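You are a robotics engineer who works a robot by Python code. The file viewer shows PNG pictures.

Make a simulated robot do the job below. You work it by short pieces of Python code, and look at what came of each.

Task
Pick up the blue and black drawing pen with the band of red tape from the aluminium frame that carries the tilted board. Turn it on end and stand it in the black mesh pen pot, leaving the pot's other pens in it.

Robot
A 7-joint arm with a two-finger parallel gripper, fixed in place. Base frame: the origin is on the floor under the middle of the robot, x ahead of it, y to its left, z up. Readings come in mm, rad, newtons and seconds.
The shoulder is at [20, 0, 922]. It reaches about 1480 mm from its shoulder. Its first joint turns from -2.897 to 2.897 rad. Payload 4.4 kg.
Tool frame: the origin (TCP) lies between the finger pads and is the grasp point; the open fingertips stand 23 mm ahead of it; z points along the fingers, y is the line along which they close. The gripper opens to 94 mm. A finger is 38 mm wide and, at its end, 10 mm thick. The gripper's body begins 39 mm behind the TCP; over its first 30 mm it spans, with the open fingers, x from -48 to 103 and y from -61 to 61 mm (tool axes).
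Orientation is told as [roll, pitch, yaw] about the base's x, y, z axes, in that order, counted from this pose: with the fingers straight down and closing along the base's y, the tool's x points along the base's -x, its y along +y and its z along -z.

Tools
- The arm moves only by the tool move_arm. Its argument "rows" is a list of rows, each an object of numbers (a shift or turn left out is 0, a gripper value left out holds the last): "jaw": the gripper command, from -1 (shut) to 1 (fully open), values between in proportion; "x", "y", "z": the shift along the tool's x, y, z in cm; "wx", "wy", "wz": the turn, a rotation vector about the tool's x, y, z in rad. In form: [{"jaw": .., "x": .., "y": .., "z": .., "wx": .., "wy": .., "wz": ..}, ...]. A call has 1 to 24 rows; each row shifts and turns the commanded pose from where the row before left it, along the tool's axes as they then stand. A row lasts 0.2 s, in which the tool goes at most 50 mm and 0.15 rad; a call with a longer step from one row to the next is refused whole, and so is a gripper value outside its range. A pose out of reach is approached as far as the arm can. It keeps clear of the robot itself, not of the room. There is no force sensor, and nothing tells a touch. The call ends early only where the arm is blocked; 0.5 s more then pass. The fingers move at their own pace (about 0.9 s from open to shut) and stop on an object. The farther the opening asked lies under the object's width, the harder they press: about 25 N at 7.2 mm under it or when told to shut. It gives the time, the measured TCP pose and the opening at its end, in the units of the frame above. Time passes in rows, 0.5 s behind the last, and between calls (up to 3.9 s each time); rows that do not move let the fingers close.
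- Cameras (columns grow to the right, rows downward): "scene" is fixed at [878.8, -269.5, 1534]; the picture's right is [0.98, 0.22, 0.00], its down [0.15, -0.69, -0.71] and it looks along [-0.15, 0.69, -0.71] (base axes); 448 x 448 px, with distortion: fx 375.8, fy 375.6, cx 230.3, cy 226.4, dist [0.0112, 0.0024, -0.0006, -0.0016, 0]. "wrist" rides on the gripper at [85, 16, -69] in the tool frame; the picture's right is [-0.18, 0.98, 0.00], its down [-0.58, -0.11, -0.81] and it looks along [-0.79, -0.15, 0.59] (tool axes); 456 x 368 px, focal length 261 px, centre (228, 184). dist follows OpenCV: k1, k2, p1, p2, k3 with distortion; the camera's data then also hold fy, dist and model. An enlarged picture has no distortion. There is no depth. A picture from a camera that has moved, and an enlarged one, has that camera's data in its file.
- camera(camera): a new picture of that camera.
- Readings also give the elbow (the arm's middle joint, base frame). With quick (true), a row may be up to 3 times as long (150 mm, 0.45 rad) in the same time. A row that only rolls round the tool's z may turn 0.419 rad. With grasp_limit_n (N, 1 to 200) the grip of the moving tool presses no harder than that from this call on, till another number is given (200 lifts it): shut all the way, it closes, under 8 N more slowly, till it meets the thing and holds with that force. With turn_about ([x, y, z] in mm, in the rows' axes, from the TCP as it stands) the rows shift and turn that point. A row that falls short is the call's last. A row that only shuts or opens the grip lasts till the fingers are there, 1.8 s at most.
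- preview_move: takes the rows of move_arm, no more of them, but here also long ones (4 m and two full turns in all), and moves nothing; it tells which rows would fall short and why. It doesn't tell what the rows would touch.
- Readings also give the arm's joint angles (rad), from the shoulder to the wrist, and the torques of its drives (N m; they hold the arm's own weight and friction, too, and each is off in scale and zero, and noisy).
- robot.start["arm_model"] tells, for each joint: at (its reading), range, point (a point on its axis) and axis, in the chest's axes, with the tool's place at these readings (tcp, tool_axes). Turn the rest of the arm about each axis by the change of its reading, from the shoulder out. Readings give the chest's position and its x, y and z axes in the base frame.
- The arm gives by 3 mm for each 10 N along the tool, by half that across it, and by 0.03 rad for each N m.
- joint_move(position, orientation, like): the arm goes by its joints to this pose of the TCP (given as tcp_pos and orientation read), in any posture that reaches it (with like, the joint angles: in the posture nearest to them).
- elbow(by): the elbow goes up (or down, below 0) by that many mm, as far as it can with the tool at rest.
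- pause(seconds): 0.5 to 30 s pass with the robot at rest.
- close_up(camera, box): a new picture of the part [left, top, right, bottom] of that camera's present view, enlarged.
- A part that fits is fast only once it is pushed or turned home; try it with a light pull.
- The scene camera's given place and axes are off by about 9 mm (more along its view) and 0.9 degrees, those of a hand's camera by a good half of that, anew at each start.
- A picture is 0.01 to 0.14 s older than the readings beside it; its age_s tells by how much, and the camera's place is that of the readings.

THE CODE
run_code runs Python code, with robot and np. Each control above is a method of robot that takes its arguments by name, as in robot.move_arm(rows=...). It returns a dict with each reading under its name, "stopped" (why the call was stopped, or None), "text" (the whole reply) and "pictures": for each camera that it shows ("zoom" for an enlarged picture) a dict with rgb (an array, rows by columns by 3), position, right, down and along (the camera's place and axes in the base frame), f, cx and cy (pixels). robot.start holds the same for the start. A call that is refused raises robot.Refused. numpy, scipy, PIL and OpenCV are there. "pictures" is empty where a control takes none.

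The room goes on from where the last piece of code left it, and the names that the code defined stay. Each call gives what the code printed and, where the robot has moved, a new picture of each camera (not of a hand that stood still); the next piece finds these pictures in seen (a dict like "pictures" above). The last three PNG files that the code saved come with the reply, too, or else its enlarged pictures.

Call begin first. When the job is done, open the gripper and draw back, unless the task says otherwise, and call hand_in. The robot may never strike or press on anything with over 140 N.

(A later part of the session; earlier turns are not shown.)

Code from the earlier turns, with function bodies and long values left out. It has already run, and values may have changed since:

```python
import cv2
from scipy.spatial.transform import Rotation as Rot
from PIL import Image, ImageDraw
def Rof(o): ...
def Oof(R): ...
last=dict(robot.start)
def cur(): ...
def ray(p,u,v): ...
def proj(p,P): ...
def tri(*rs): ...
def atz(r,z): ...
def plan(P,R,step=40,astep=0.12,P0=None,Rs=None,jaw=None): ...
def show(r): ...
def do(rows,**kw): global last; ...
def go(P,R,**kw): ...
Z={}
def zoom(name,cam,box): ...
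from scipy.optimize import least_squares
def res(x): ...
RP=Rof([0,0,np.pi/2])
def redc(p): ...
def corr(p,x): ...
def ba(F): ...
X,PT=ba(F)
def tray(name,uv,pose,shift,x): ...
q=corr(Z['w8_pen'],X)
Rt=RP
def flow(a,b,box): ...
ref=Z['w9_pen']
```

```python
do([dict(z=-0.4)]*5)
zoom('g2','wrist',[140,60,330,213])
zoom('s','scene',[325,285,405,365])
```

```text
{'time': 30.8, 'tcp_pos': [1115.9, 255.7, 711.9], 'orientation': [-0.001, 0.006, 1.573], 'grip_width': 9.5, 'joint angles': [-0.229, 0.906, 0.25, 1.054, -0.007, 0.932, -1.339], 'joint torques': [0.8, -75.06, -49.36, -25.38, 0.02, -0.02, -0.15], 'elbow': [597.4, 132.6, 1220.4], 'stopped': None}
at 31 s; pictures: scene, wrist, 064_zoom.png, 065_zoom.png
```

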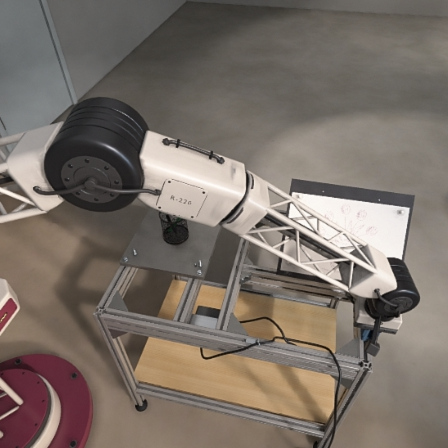

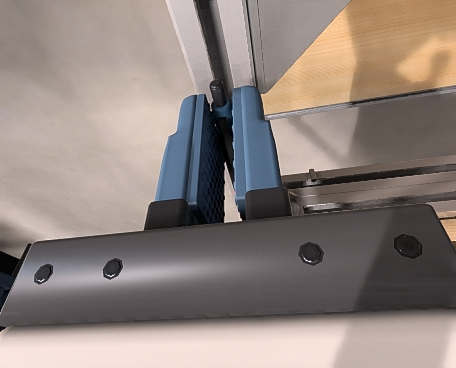

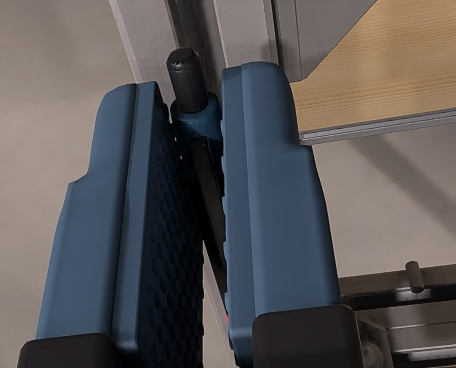

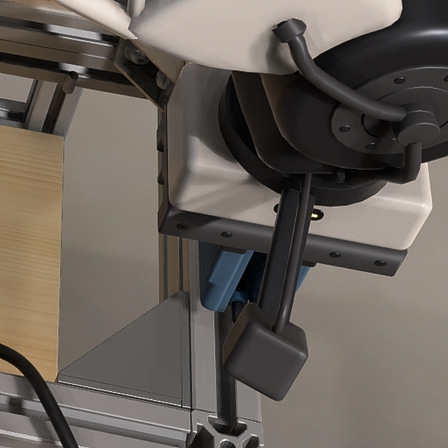

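```python
go([1116,200,722],RP,step=12)
go([1100,180,900],RP,step=20)
zoom('g3','wrist',[140,60,330,213])
Zc={k:corr(v,X) for k,v in Z.items() if k[0]=='w'}
def fitc(obs,x0):
    def res(x):
        o=[]
        for k,pts in obs.items():
            for u,v in pts:
                P=atz(ray(Zc[k],u,v),x[2]); o.append(np.hypot(P[0]-x[0],P[1]-x[1])-x[3])
        return o
    f=least_squares(res,x0);print(f.x,f.fun); return f.x
rim=fitc({'w2_pot':[(153,225),(346,215),(250,137),(250,304),(180,163),(322,165),(185,285),(318,279)],
     'w1_pot':[(215,160),(365,158),(290,89),(290,226)],'w0_pot':[(81,40),(259,40),(170,141)]},[545,470,780,40])
bot=fitc({'w2_pot':[(235,27),(190,43),(285,42),(159,100),(318,80)],'w1_pot':[(280,13),(217,70),(240,27),(325,30),(345,70)]},[545,470,690,40])
am=robot.start['arm_model']; CH=np.array([0,0,922.3])
def fk(qq):
    Rr=np.eye(3);t=np.zeros(3);pts=[]
    for a,p0,ax,v in zip(am['at'],am['point'],am['axis'],qq):
        p0=np.array(p0);ax=np.array(ax)/np.linalg.norm(ax);pts.append(Rr@p0+t+CH)
        Ri=Rot.from_rotvec(ax*(v-a)).as_matrix()
        t=t+Rr@(p0-Ri@p0);Rr=Rr@Ri
    return Rr@np.array(am['tcp'])+t+CH,Rr@np.array(am['tool_axes']).T,np.array(pts)
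print(fk(last['joint angles'])[0])
def ik(P,R,q0):
    rg=np.array(am['range'])
    def r(qq):
        p,Rr,_=fk(qq); return np.concatenate([(p-P)/100,Rot.from_matrix(Rr@R.T).as_rotvec(),0.002*(qq-q0)])
    f=least_squares(r,np.clip(q0,rg[:,0]+1e-3,rg[:,1]-1e-3),bounds=(rg[:,0],rg[:,1])); return f.x,np.linalg.norm(f.fun[:6])
def Rup(phi):
    z=np.array([np.cos(phi),np.sin(phi),0]);x=np.array([0,0,1.]);return np.stack([x,np.cross(z,x),z],1)
for ph in (-90,-60,-45,-20,0):
    qq,e=ik(np.array([510,510,800]),Rup(np.radians(ph)),np.array([-0.9,0.2,0.4,2,1.5,1.5,-1.]))
    print(ph,qq,round(e,4),fk(qq)[2][[3,5]])
```

```text
{'time': 32.3, 'tcp_pos': [1116.0, 198.6, 722.1], 'orientation': [0.0, -0.003, 1.572], 'grip_width': 9.5, 'joint angles': [-0.178, 0.876, 0.26, 1.082, 0.005, 0.923, -1.398], 'joint torques': [0.72, -75.9, -50.89, -26.12, -0.04, -0.14, -0.19], 'elbow': [597.8, 101.7, 1237.4], 'stopped': None}
{'time': 34.5, 'tcp_pos': [1100.4, 179.1, 900.5], 'orientation': [0.0, -0.003, 1.572], 'grip_width': 9.5, 'joint angles': [-0.164, 0.717, 0.222, 1.136, 0.003, 1.066, -1.41], 'joint torques': [0.12, -72.88, -50.13, -26.08, 0.0, -0.02, -0.15], 'elbow': [539.9, 85.1, 1338.2], 'stopped': None}
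[539.75  481.87  778.728  41.868] [-0.617 -0.96   1.012  0.669  1.621 -1.178 -0.84   1.378 -0.65   0.273
  0.565  1.133 -0.088 -1.003 -1.314]
[540.403 481.285 688.652  41.132] [ 1.202  1.301 -0.035 -1.442  1.292 -0.887 -1.701 -0.147 -0.844  1.261]
[1099.21   179.057  901.544]
-90 [-0.951  0.644  0.362  1.66  -0.676  1.953 -0.291] 0.0 [[ 318.699  418.945 1332.323]
 [ 509.963  687.001  799.97 ]]
-60 [-1.027  0.551  0.438  1.751 -1.102  1.76  -0.356] 0.0 [[ 271.674  415.952 1355.157]
 [ 421.469  663.269  799.97 ]]
-45 [-1.049  0.488  0.497  1.798 -1.323  1.663 -0.348] 0.0 [[ 252.635  405.181 1366.969]
 [ 384.817  635.134  799.97 ]]
-20 [-0.777 -0.662  1.658  1.38   2.862  0.132  0.707] 1.2721 [[  93.013   71.882 1331.547]
 [ 426.585  400.007  915.726]]
0 [-0.741 -0.582  1.658  1.446  2.862  0.739  0.28 ] 0.9604 [[ 119.61    91.11  1321.997]
 [ 416.607  362.57   842.469]]
at 34 s; pictures: scene, wrist, 069_zoom.png
```

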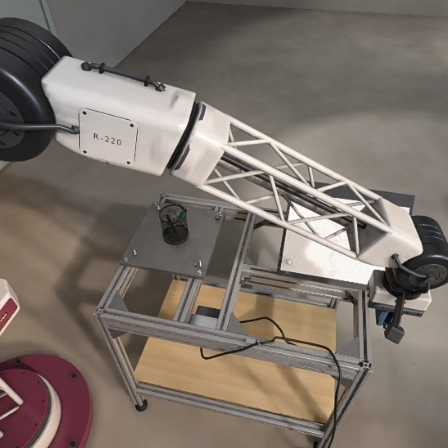

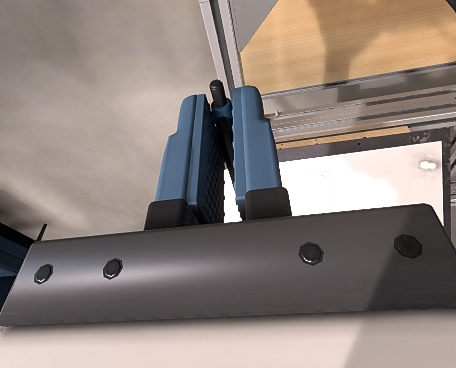

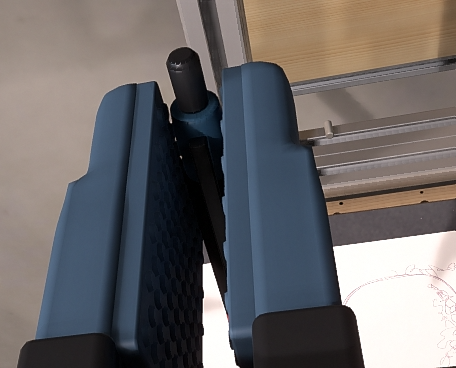

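```python
go([1000,170,990],RP,step=30)
go([640,330,1000],RP,step=35)
RU=Rup(np.radians(-45))
rows=plan([510,512,1000],RU,step=25,astep=0.09)
print(len(rows)); print(robot.preview_move(rows=rows)['text'])
```

```text
{'time': 35.9, 'tcp_pos': [997.7, 170.3, 988.9], 'orientation': [-0.003, 0.001, 1.568], 'grip_width': 9.5, 'joint angles': [-0.175, 0.492, 0.258, 1.34, -0.003, 1.045, -1.393], 'joint torques': [1.8, -61.54, -46.78, -27.42, -0.1, -0.15, -0.12], 'elbow': [437.2, 75.0, 1436.6], 'stopped': None}
{'time': 38.8, 'tcp_pos': [641.5, 332.8, 998.3], 'orientation': [-0.004, 0.003, 1.568], 'grip_width': 9.5, 'joint angles': [-0.492, 0.072, 0.333, 1.885, -0.007, 0.848, -1.072], 'joint torques': [1.53, -36.86, -37.33, -24.86, -0.09, -0.12, -0.23], 'elbow': [199.1, 97.2, 1547.9], 'stopped': None}
20
every row is in reach
at 39 s; pictures: scene, wrist
```

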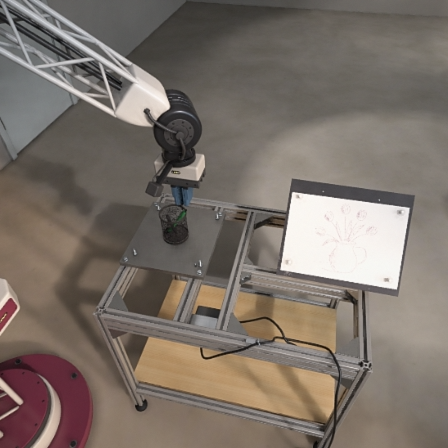

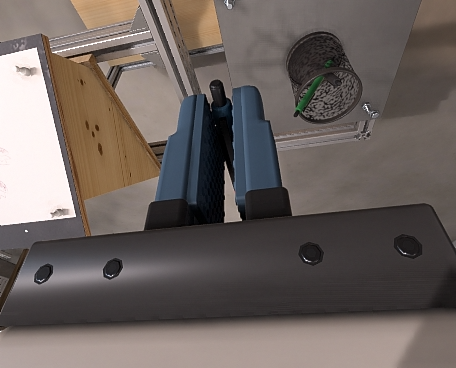

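```python
zoom('w10_pot','wrist',[255,15,395,128])
do(rows)
S=robot.camera(camera='scene')['pictures']['scene']
p,R=cur(); c=proj(S,p+R@[-45,0,19]); print(c)
zoom('s_held','scene',[c[0]-45,c[1]-45,c[0]+45,c[1]+45]); Ph=cur()
```

```text
{'time': 43.2, 'tcp_pos': [509.4, 512.5, 1002.6], 'orientation': [-0.082, 1.568, 2.275], 'grip_width': 9.5, 'joint angles': [-1.052, 0.253, 0.414, 1.859, -1.351, 1.719, -0.599], 'joint torques': [0.99, -43.09, -37.26, -18.46, -0.66, 0.72, -0.1], 'elbow': [185.6, 288.5, 1483.3], 'stopped': None}
[162.169 158.799]
at 43 s; pictures: scene, wrist, 075_zoom.png, 078_zoom.png
```

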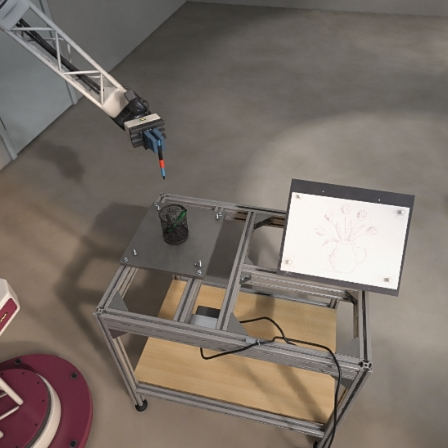

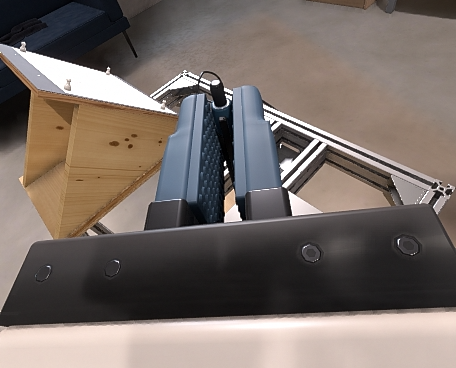

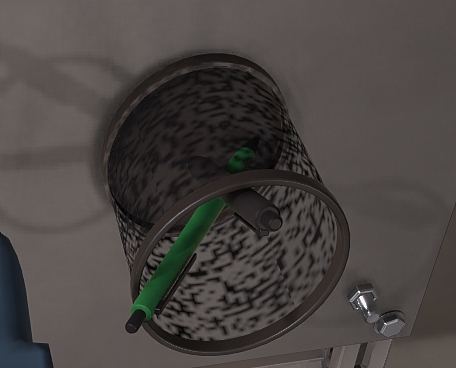

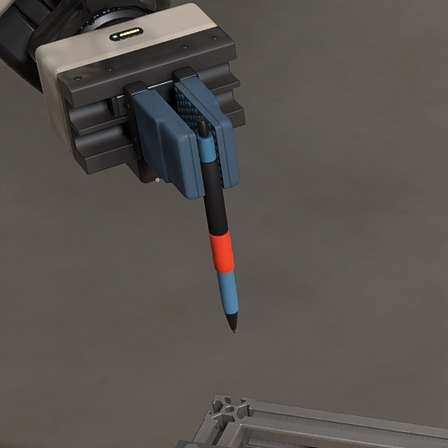

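```python
dz=np.array([0,0,1.5])
p,R=Ph
kn=[('s_pen',(219,88),PT['tip']+dz),('s_pen',(227,343),PT['rear']+dz),('s_pen',(247,22),PT['dot']+dz),('s_pen',(73,75),PT['pin']+dz),('s_pen',(189,406),PT['gcorner']+dz),
('s_pot',(287,139),PT['gtop']+dz),('s_pot',(176,167),PT['btop']+dz),('s_held',(202,123),p+R@[23.5,0,19])]
def res(x):
    o=list(x[:3]/7)+list(x[3:]/0.012)
    for n,uv,P in kn: o+=list((proj(corr(Z[n],x),P)-uv)/2)
    return np.array(o)
f=least_squares(res,np.zeros(6),x_scale='jac');XS=f.x;print(XS,f.fun[6:]*2)
qs=corr(Z['s_held'],XS)
print('tip predicted',proj(qs,p+R@[-113.7,0,19]),'seen (235,334)')
Zc['w10_pot']=corr(Z['w10_pot'],X); Zc['s_pot']=corr(Z['s_pot'],XS)
print('gtop',tri(ray(Zc['w10_pot'],131,327),ray(Zc['s_pot'],287,139),ray(Zc['w1_pot'],301,252)))
print('btop',tri(ray(Zc['w10_pot'],275,224),ray(Zc['s_pot'],176,167),ray(Zc['w1_pot'],211,217)))
for z in (680,685,690): print('btip',atz(ray(Zc['s_pot'],232,273),z),'gtip',atz(ray(Zc['s_pot'],175,269),z))
for n in ['s_pot','w10_pot','w1_pot']:
    a=Z[n]['rgb'].astype(float)/255
    im=Image.fromarray((a**0.6*255).astype(np.uint8)); im=im.resize((im.width*2,im.height*2),Image.LANCZOS); d=ImageDraw.Draw(im)
    for zc,rr,col in ((780,42,'yellow'),(680,41,'cyan')):
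        for t in np.linspace(0,2*np.pi,36,endpoint=False):
            u,v=proj(Zc[n],[540+rr*np.cos(t),482+rr*np.sin(t),zc])*2+.5; d.ellipse([u-1.5,v-1.5,u+1.5,v+1.5],fill=col)
    im.save(n+'.png')
```

```text
[  4.627 -11.086 -15.843  -0.011  -0.001   0.003] [ 2.052 -4.221  1.865 -1.09   2.736 -1.18  -4.015  6.586 -2.634  0.445
  0.8   -0.554 -1.183  0.77   0.265 -0.645]
tip predicted [236.234 333.036] seen (235,334)
gtop (array([583.782, 482.429, 802.146]), [0.4, 0.3, 0.0])
btop (array([539.471, 437.794, 814.344]), [0.3, 0.4, 0.4])
btip [537.341 491.075 680.   ] gtip [504.587 487.11  680.   ]
btip [539.327 486.706 685.   ] gtip [506.761 482.764 685.   ]
btip [541.313 482.338 690.   ] gtip [508.934 478.418 690.   ]
at 43 s; pictures: s_pot.png, w10_pot.png, w1_pot.png
```

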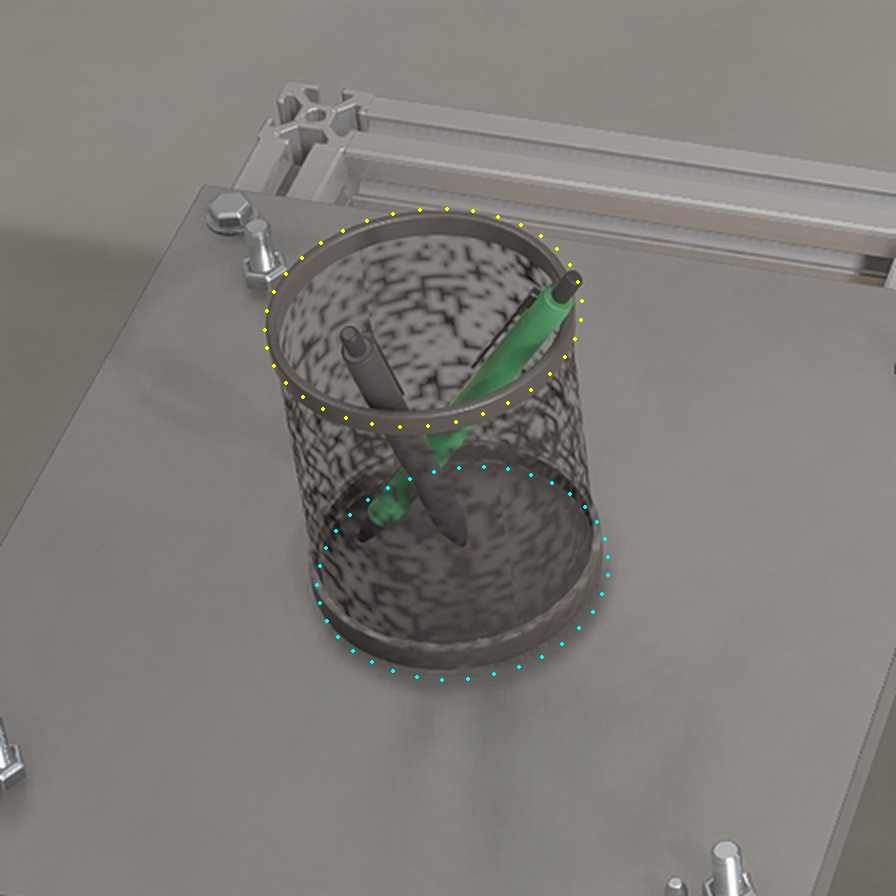

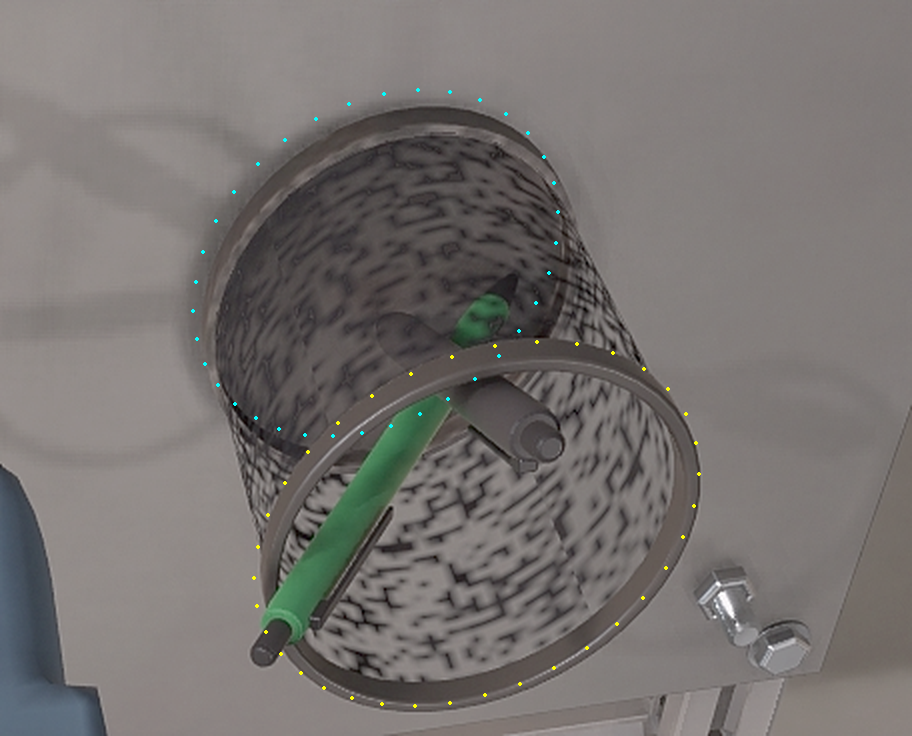

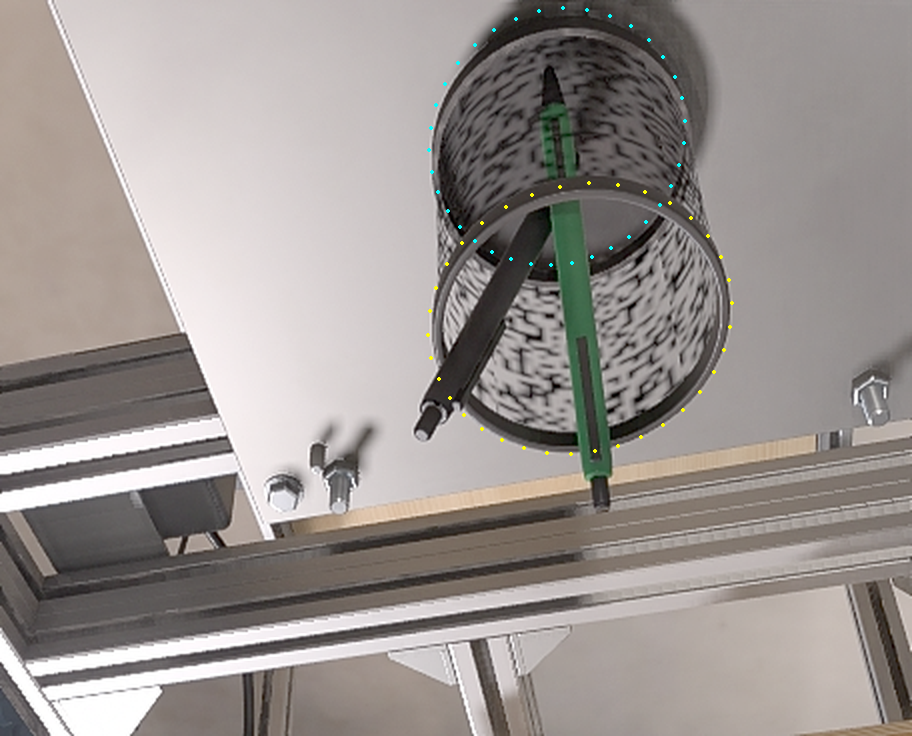

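```python
def chk(name,box=(130,160,220,250)):
    z=zoom(name,'scene',box); q=corr(z,XS); p,R=cur()
    tip=p+R@[-113.7,0,19]; print('tip',tip,'pix',proj(q,tip))
    a=z['rgb'].astype(float)/255
    im=Image.fromarray((a**0.7*255).astype(np.uint8)).resize((896,896),Image.LANCZOS); d=ImageDraw.Draw(im)
    u,v=proj(q,tip)*2+.5; d.ellipse([u-4,v-4,u+4,v+4],outline='yellow')
    for t in np.linspace(0,2*np.pi,24,endpoint=False):
        u,v=proj(q,[540+42*np.cos(t),482+42*np.sin(t),780])*2+.5; d.ellipse([u-1.5,v-1.5,u+1.5,v+1.5],fill='yellow')
    im.save(name+'.png')
go([517.6,515.4,905],RU,step=20)
do([{}])
chk('c1')
```

```text
{'time': 44.7, 'tcp_pos': [517.1, 513.9, 906.4], 'orientation': [2.097, 1.567, -1.83], 'grip_width': 9.5, 'joint angles': [-1.042, 0.356, 0.473, 1.819, -1.344, 1.693, -0.483], 'joint torques': [-0.13, -47.58, -37.89, -16.08, -0.59, 1.09, -0.11], 'elbow': [219.7, 346.9, 1431.2], 'stopped': None}
{'time': 45.0, 'tcp_pos': [516.9, 514.2, 906.2], 'orientation': [1.889, 1.566, -2.037], 'grip_width': 9.5, 'joint angles': [-1.044, 0.358, 0.473, 1.819, -1.344, 1.693, -0.483], 'joint torques': [0.6, -49.16, -38.21, -15.58, -0.52, 1.03, -0.21], 'elbow': [219.7, 346.9, 1431.2], 'stopped': None}
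tip [530.103 500.291 792.53 ] pix [204.816 225.903]
at 45 s; pictures: scene, wrist, c1.png
```

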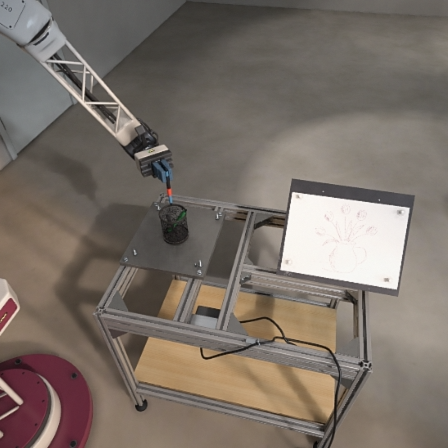

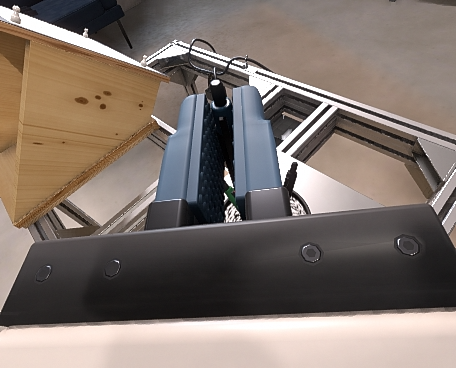

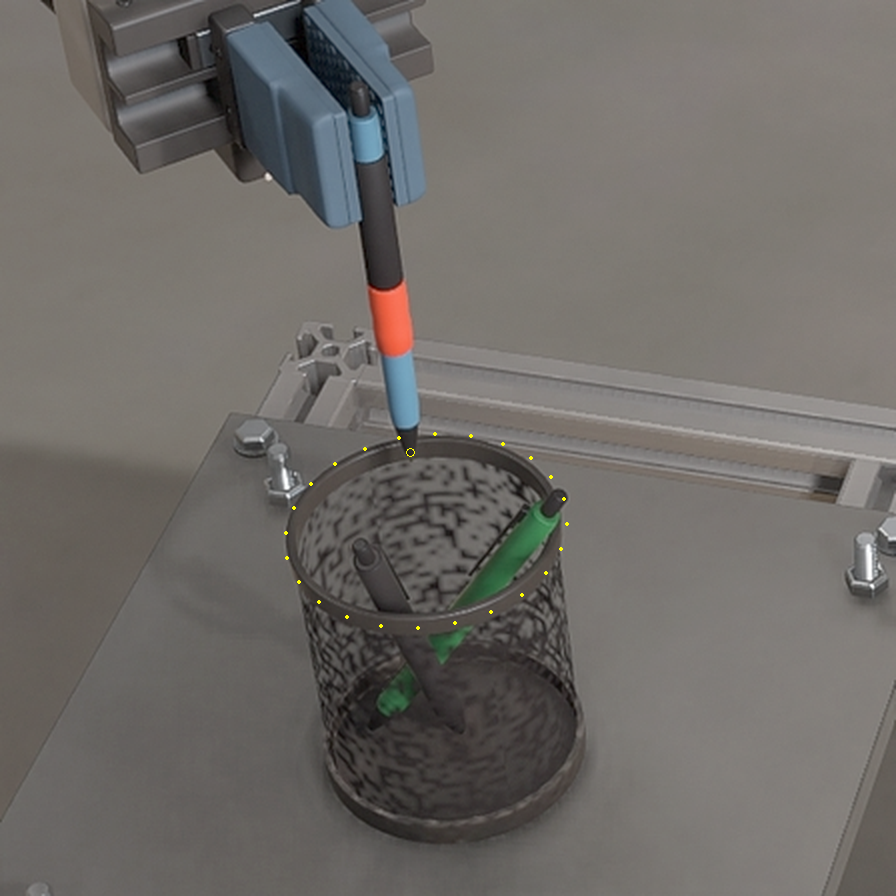

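```python
go([518,516,860],RU,step=10)
chk('c2')
go([518,516,820],RU,step=8)
chk('c3')
```

```text
{'time': 46.4, 'tcp_pos': [517.9, 515.5, 858.1], 'orientation': [2.129, 1.567, -1.798], 'grip_width': 9.5, 'joint angles': [-1.044, 0.41, 0.499, 1.794, -1.337, 1.681, -0.429], 'joint torques': [1.45, -50.48, -38.2, -14.3, -0.66, 1.0, -0.22], 'elbow': [235.3, 370.5, 1401.7], 'stopped': None}
tip [531.238 501.644 744.439] pix [216.193 282.008]
{'time': 47.8, 'tcp_pos': [518.3, 515.6, 820.9], 'orientation': [-0.307, 1.564, 2.047], 'grip_width': 9.5, 'joint angles': [-1.042, 0.452, 0.518, 1.77, -1.332, 1.665, -0.386], 'joint torques': [1.13, -52.07, -36.76, -13.45, -0.54, 1.02, -0.3], 'elbow': [249.8, 390.9, 1376.3], 'stopped': None}
tip [531.351 502.823 707.08 ] pix [223.475 322.976]
at 48 s; pictures: scene, wrist, c2.png, c3.png
```

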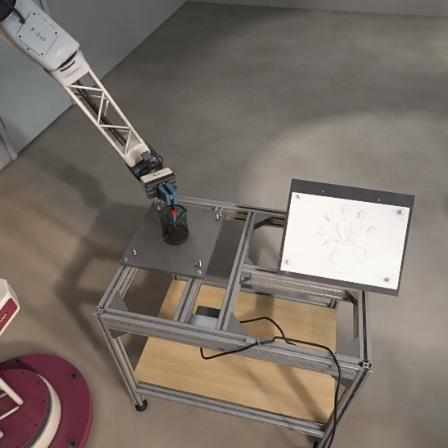

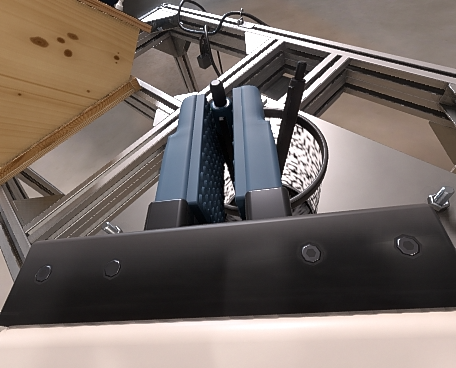

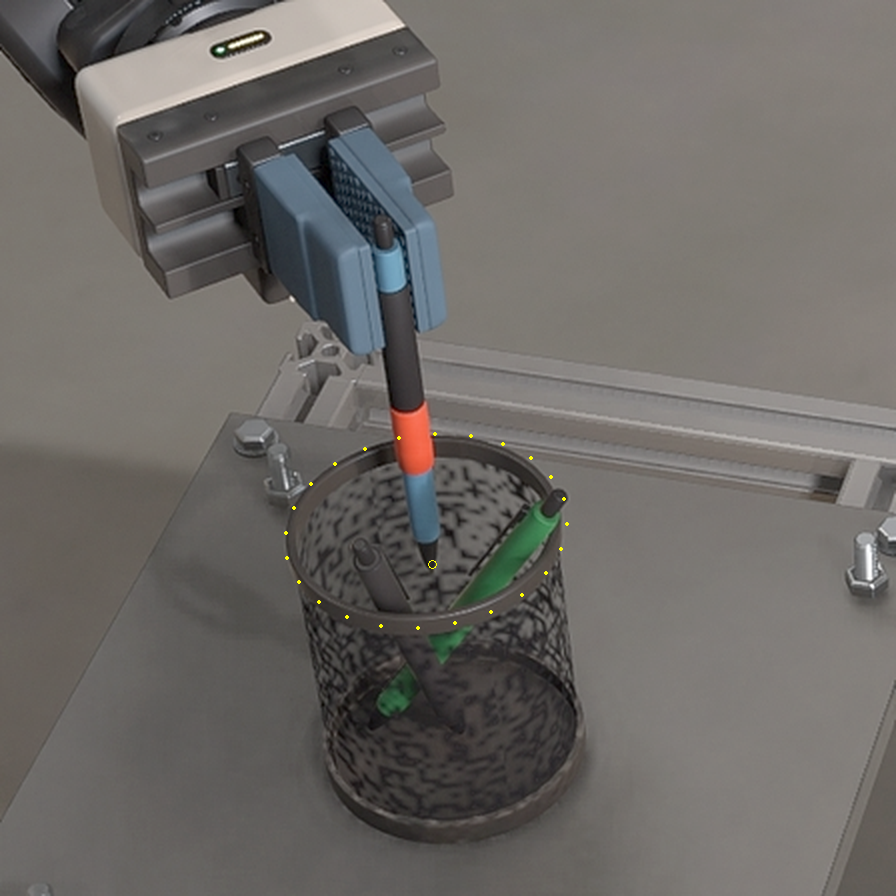

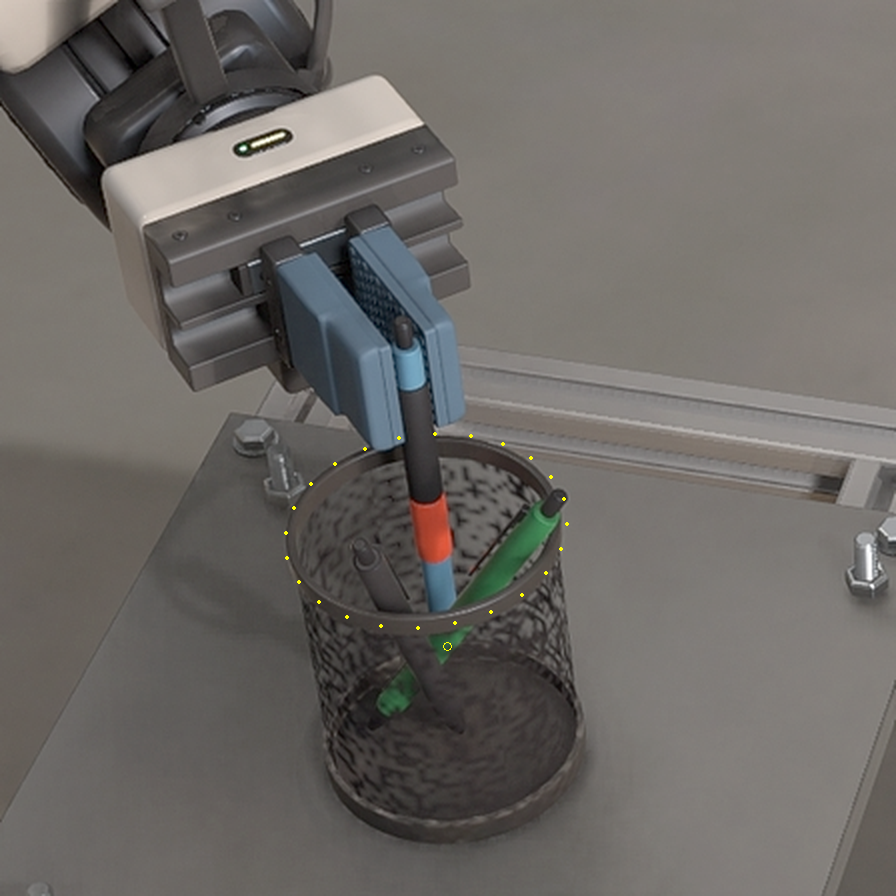

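```python
do([dict(x=-0.4)]*3+[dict(x=-0.3),{}])
chk('c4')
zoom('g4','wrist',[140,60,330,213])
```

```text
{'time': 49.0, 'tcp_pos': [519.1, 516.7, 806.4], 'orientation': [-0.289, 1.563, 2.066], 'grip_width': 9.5, 'joint angles': [-1.042, 0.469, 0.525, 1.761, -1.33, 1.66, -0.372], 'joint torques': [0.44, -51.34, -36.77, -13.58, -0.39, 1.02, -0.06], 'elbow': [253.3, 400.3, 1367.3], 'stopped': None}
tip [532.097 504.029 692.561] pix [227.63  337.735]
at 49 s; pictures: scene, wrist, c4.png
```

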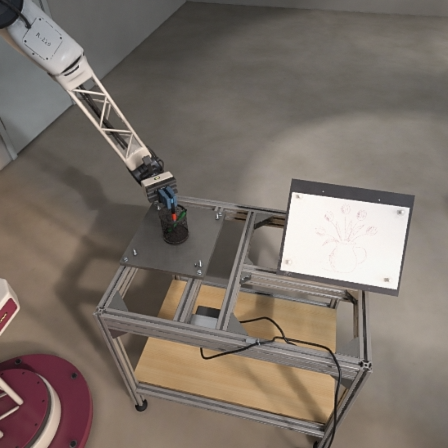

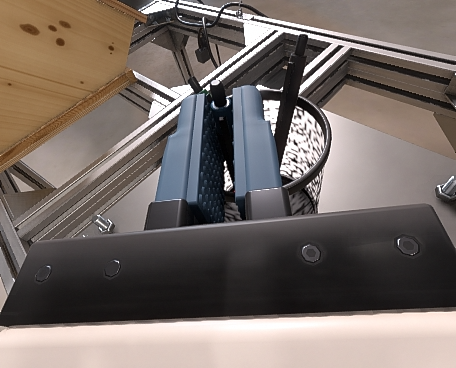

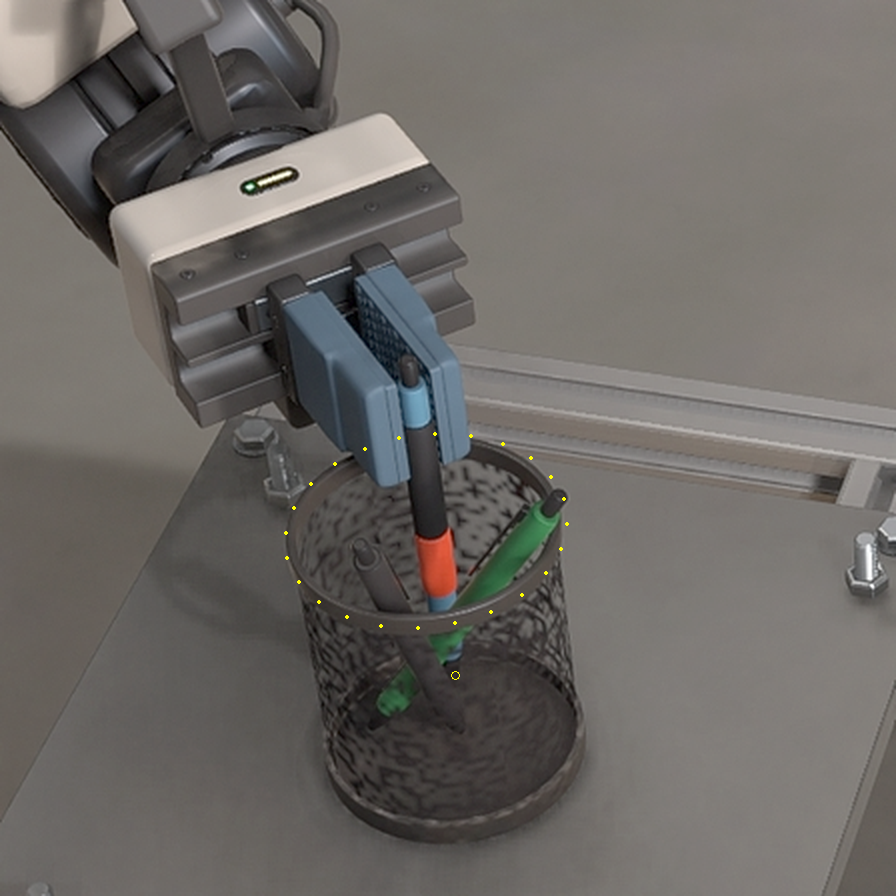

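```python
do([dict(x=-0.2),{}])
do([dict(jaw=-0.7),{},dict(jaw=-0.5),{},dict(jaw=-0.25),{},{},{}])
last=robot.pause(seconds=1.0)
chk('c5')
```

```text
{'time': 49.7, 'tcp_pos': [519.5, 517.3, 803.7], 'orientation': [-0.264, 1.564, 2.092], 'grip_width': 9.5, 'joint angles': [-1.044, 0.471, 0.527, 1.759, -1.328, 1.66, -0.37], 'joint torques': [0.62, -52.02, -37.5, -13.04, -0.53, 1.2, -0.24], 'elbow': [253.8, 400.2, 1368.4], 'stopped': None}
{'time': 52.7, 'tcp_pos': [519.5, 517.2, 803.5], 'orientation': [-1.388, 1.563, 0.968], 'grip_width': 35.5, 'joint angles': [-1.044, 0.473, 0.529, 1.759, -1.33, 1.665, -0.361], 'joint torques': [0.19, -51.58, -37.36, -13.27, -0.21, 1.11, -0.07], 'elbow': [253.9, 401.5, 1363.1], 'stopped': None}
tip [533.435 504.493 689.777] pix [230.308 340.568]
at 54 s; pictures: scene, wrist, c5.png
```

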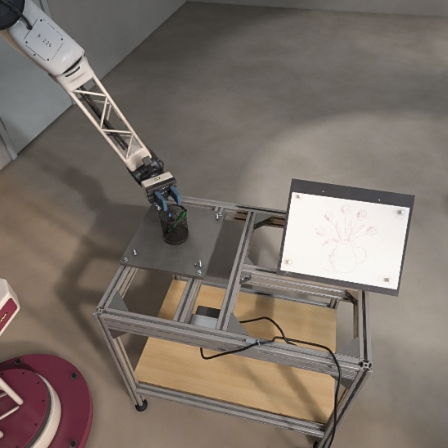

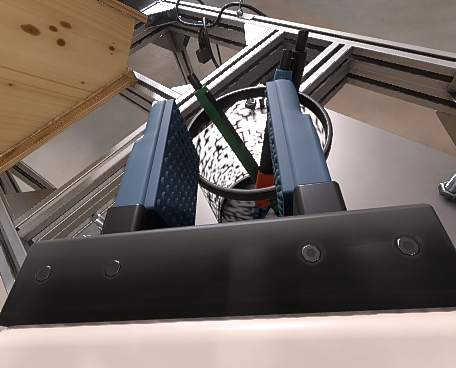

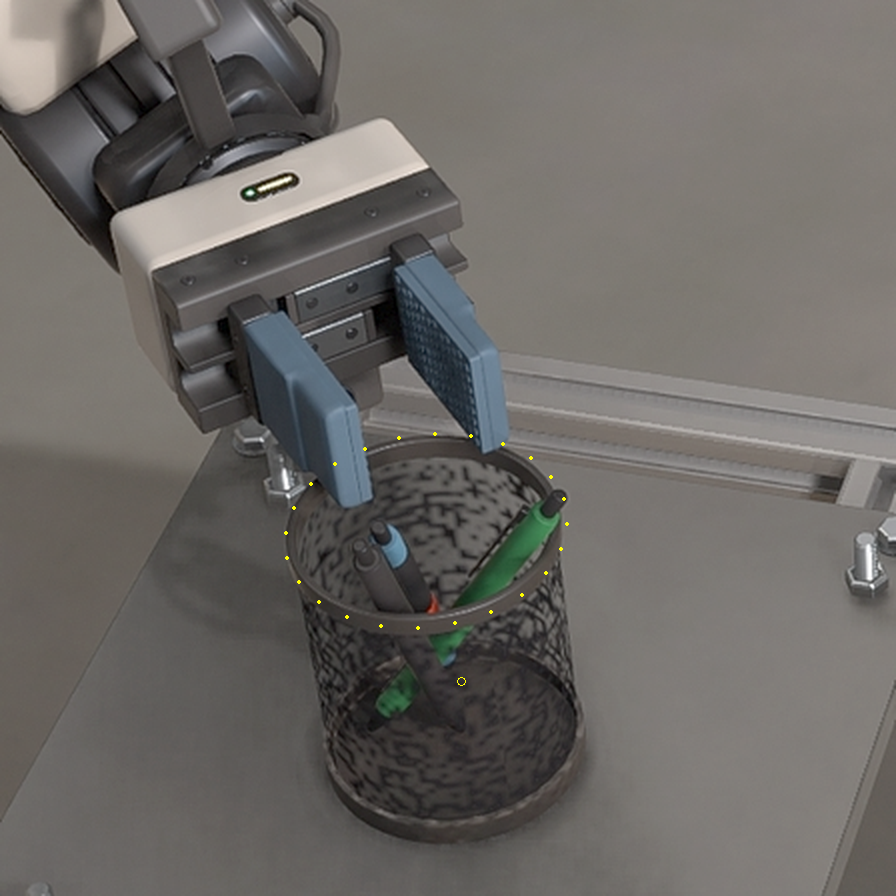

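```python
do([dict(x=0.8,z=-0.4)]*2+[dict(x=1.5,z=-1.0)]*4+[dict(x=2.5,z=-1.0,jaw=1)]*3+[{}]*2)
last=robot.pause(seconds=3.0)
chk('c6')
zoom('w_end','wrist',[150,100,340,253])
```

```text
{'time': 56.1, 'tcp_pos': [461.5, 569.9, 954.1], 'orientation': [-0.986, 1.559, 1.374], 'grip_width': 93.7, 'joint angles': [-1.143, 0.33, 0.442, 1.789, -1.267, 1.758, -0.543], 'joint torques': [1.43, -46.88, -37.99, -18.63, -0.64, 1.06, -0.1], 'elbow': [176.7, 345.2, 1448.6], 'stopped': None}
tip [475.299 557.26  840.029] pix [140.282  93.284]
at 59 s; pictures: scene, wrist, c6.png
```

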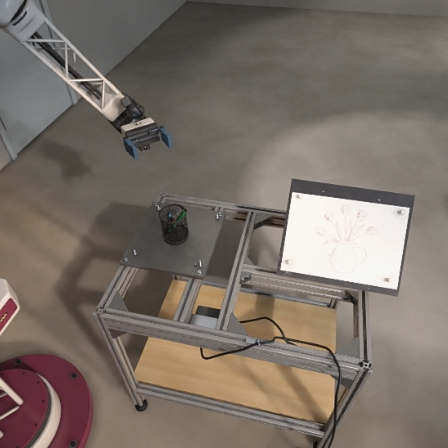

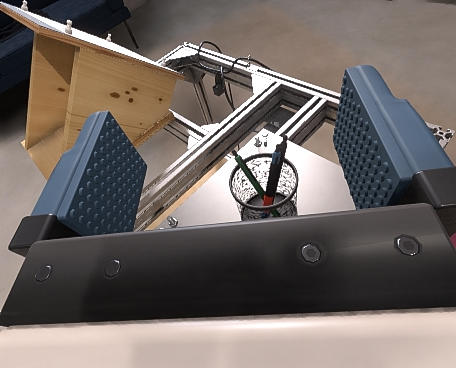

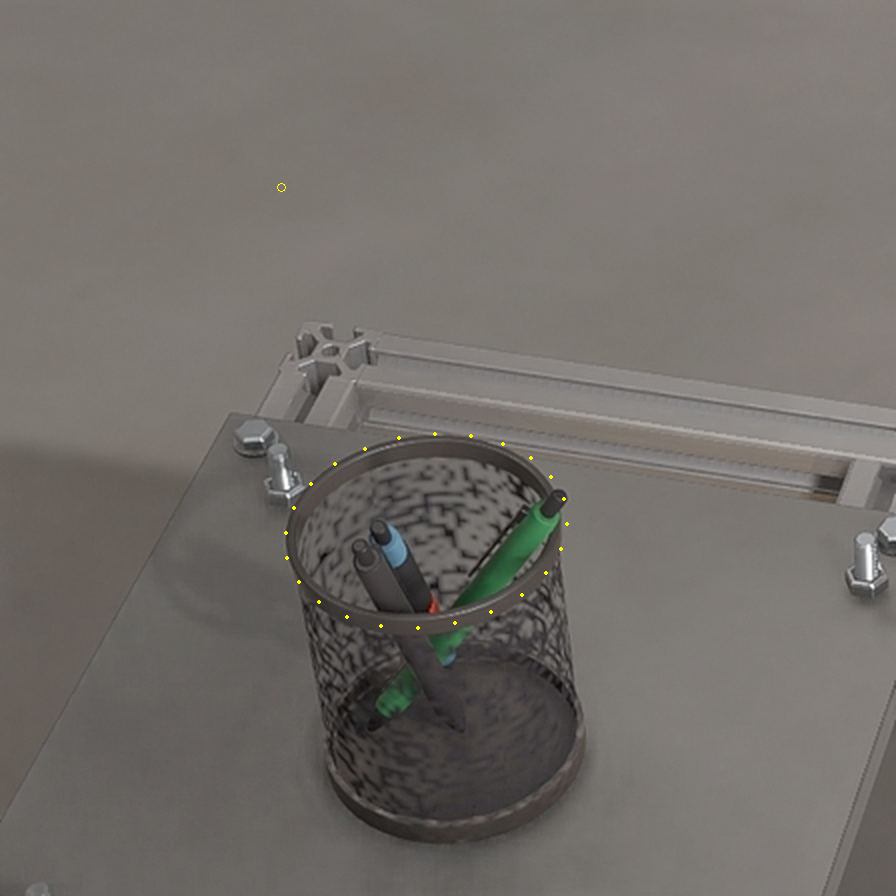

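```python
last=robot.pause(seconds=6.0)
zoom('w_end2','wrist',[210,120,330,217])
zoom('s_end2','scene',[135,185,215,265])
print('red centre',tri(ray(corr(Z['w_end2'],X),*redc(Z['w_end2'])[0]),ray(corr(Z['c6'],XS),214,305)) if False else '')
```

```text
red centre
at 65 s; pictures: scene, wrist, 104_zoom.png, 105_zoom.png
```

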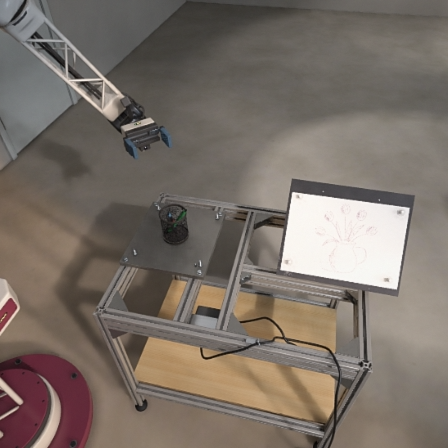

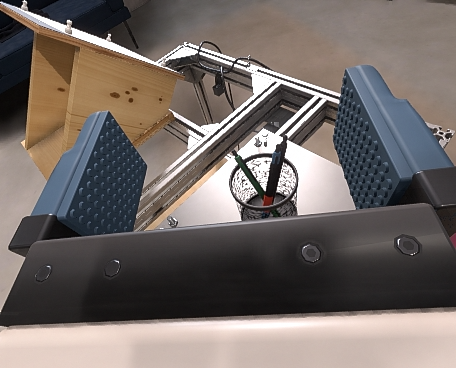

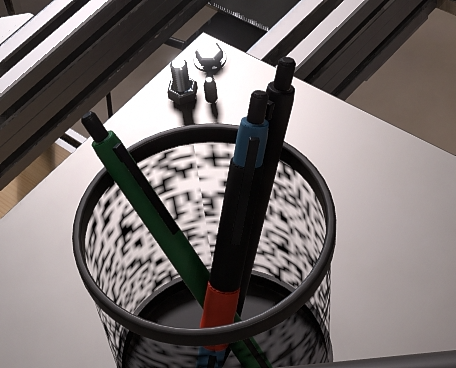

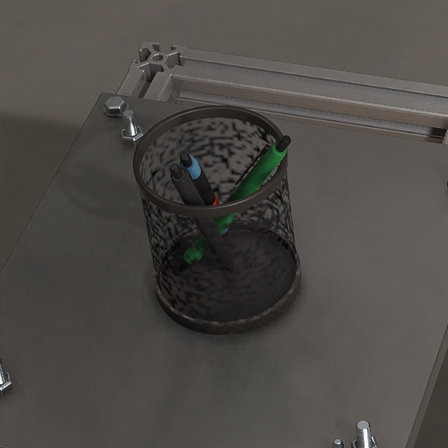

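```python
w=corr(Z['w_end2'],X); s=corr(Z['s_end2'],XS)
top,e=tri(ray(w,259,93),ray(s,185,156)); print('top',top,e)
rb,e=tri(ray(w,224,288),ray(s,211,203)); print('red start',rb,e)
a=(top-rb)/np.linalg.norm(top-rb); print('lean',np.degrees(np.arccos(a[2])),'tip',top-a*139)
print('green top',tri(ray(w,88,115),ray(s,287,139)),'black top',tri(ray(w,287,59),ray(s,176,167)))
```

```text
top [541.131 449.082 812.114] [0.6, 0.6]
red start [536.094 480.466 746.289] [0.1, 0.1]
lean 25.77521425188685 tip [531.552 508.761 686.944]
green top (array([585.113, 480.809, 804.015]), [0.8, 0.8]) black top (array([540.797, 436.45 , 815.946]), [0.2, 0.2])
at 65 s; pictures: none, as the robot has not moved
```

Request:
hand_in()

```text
Handed in.
```

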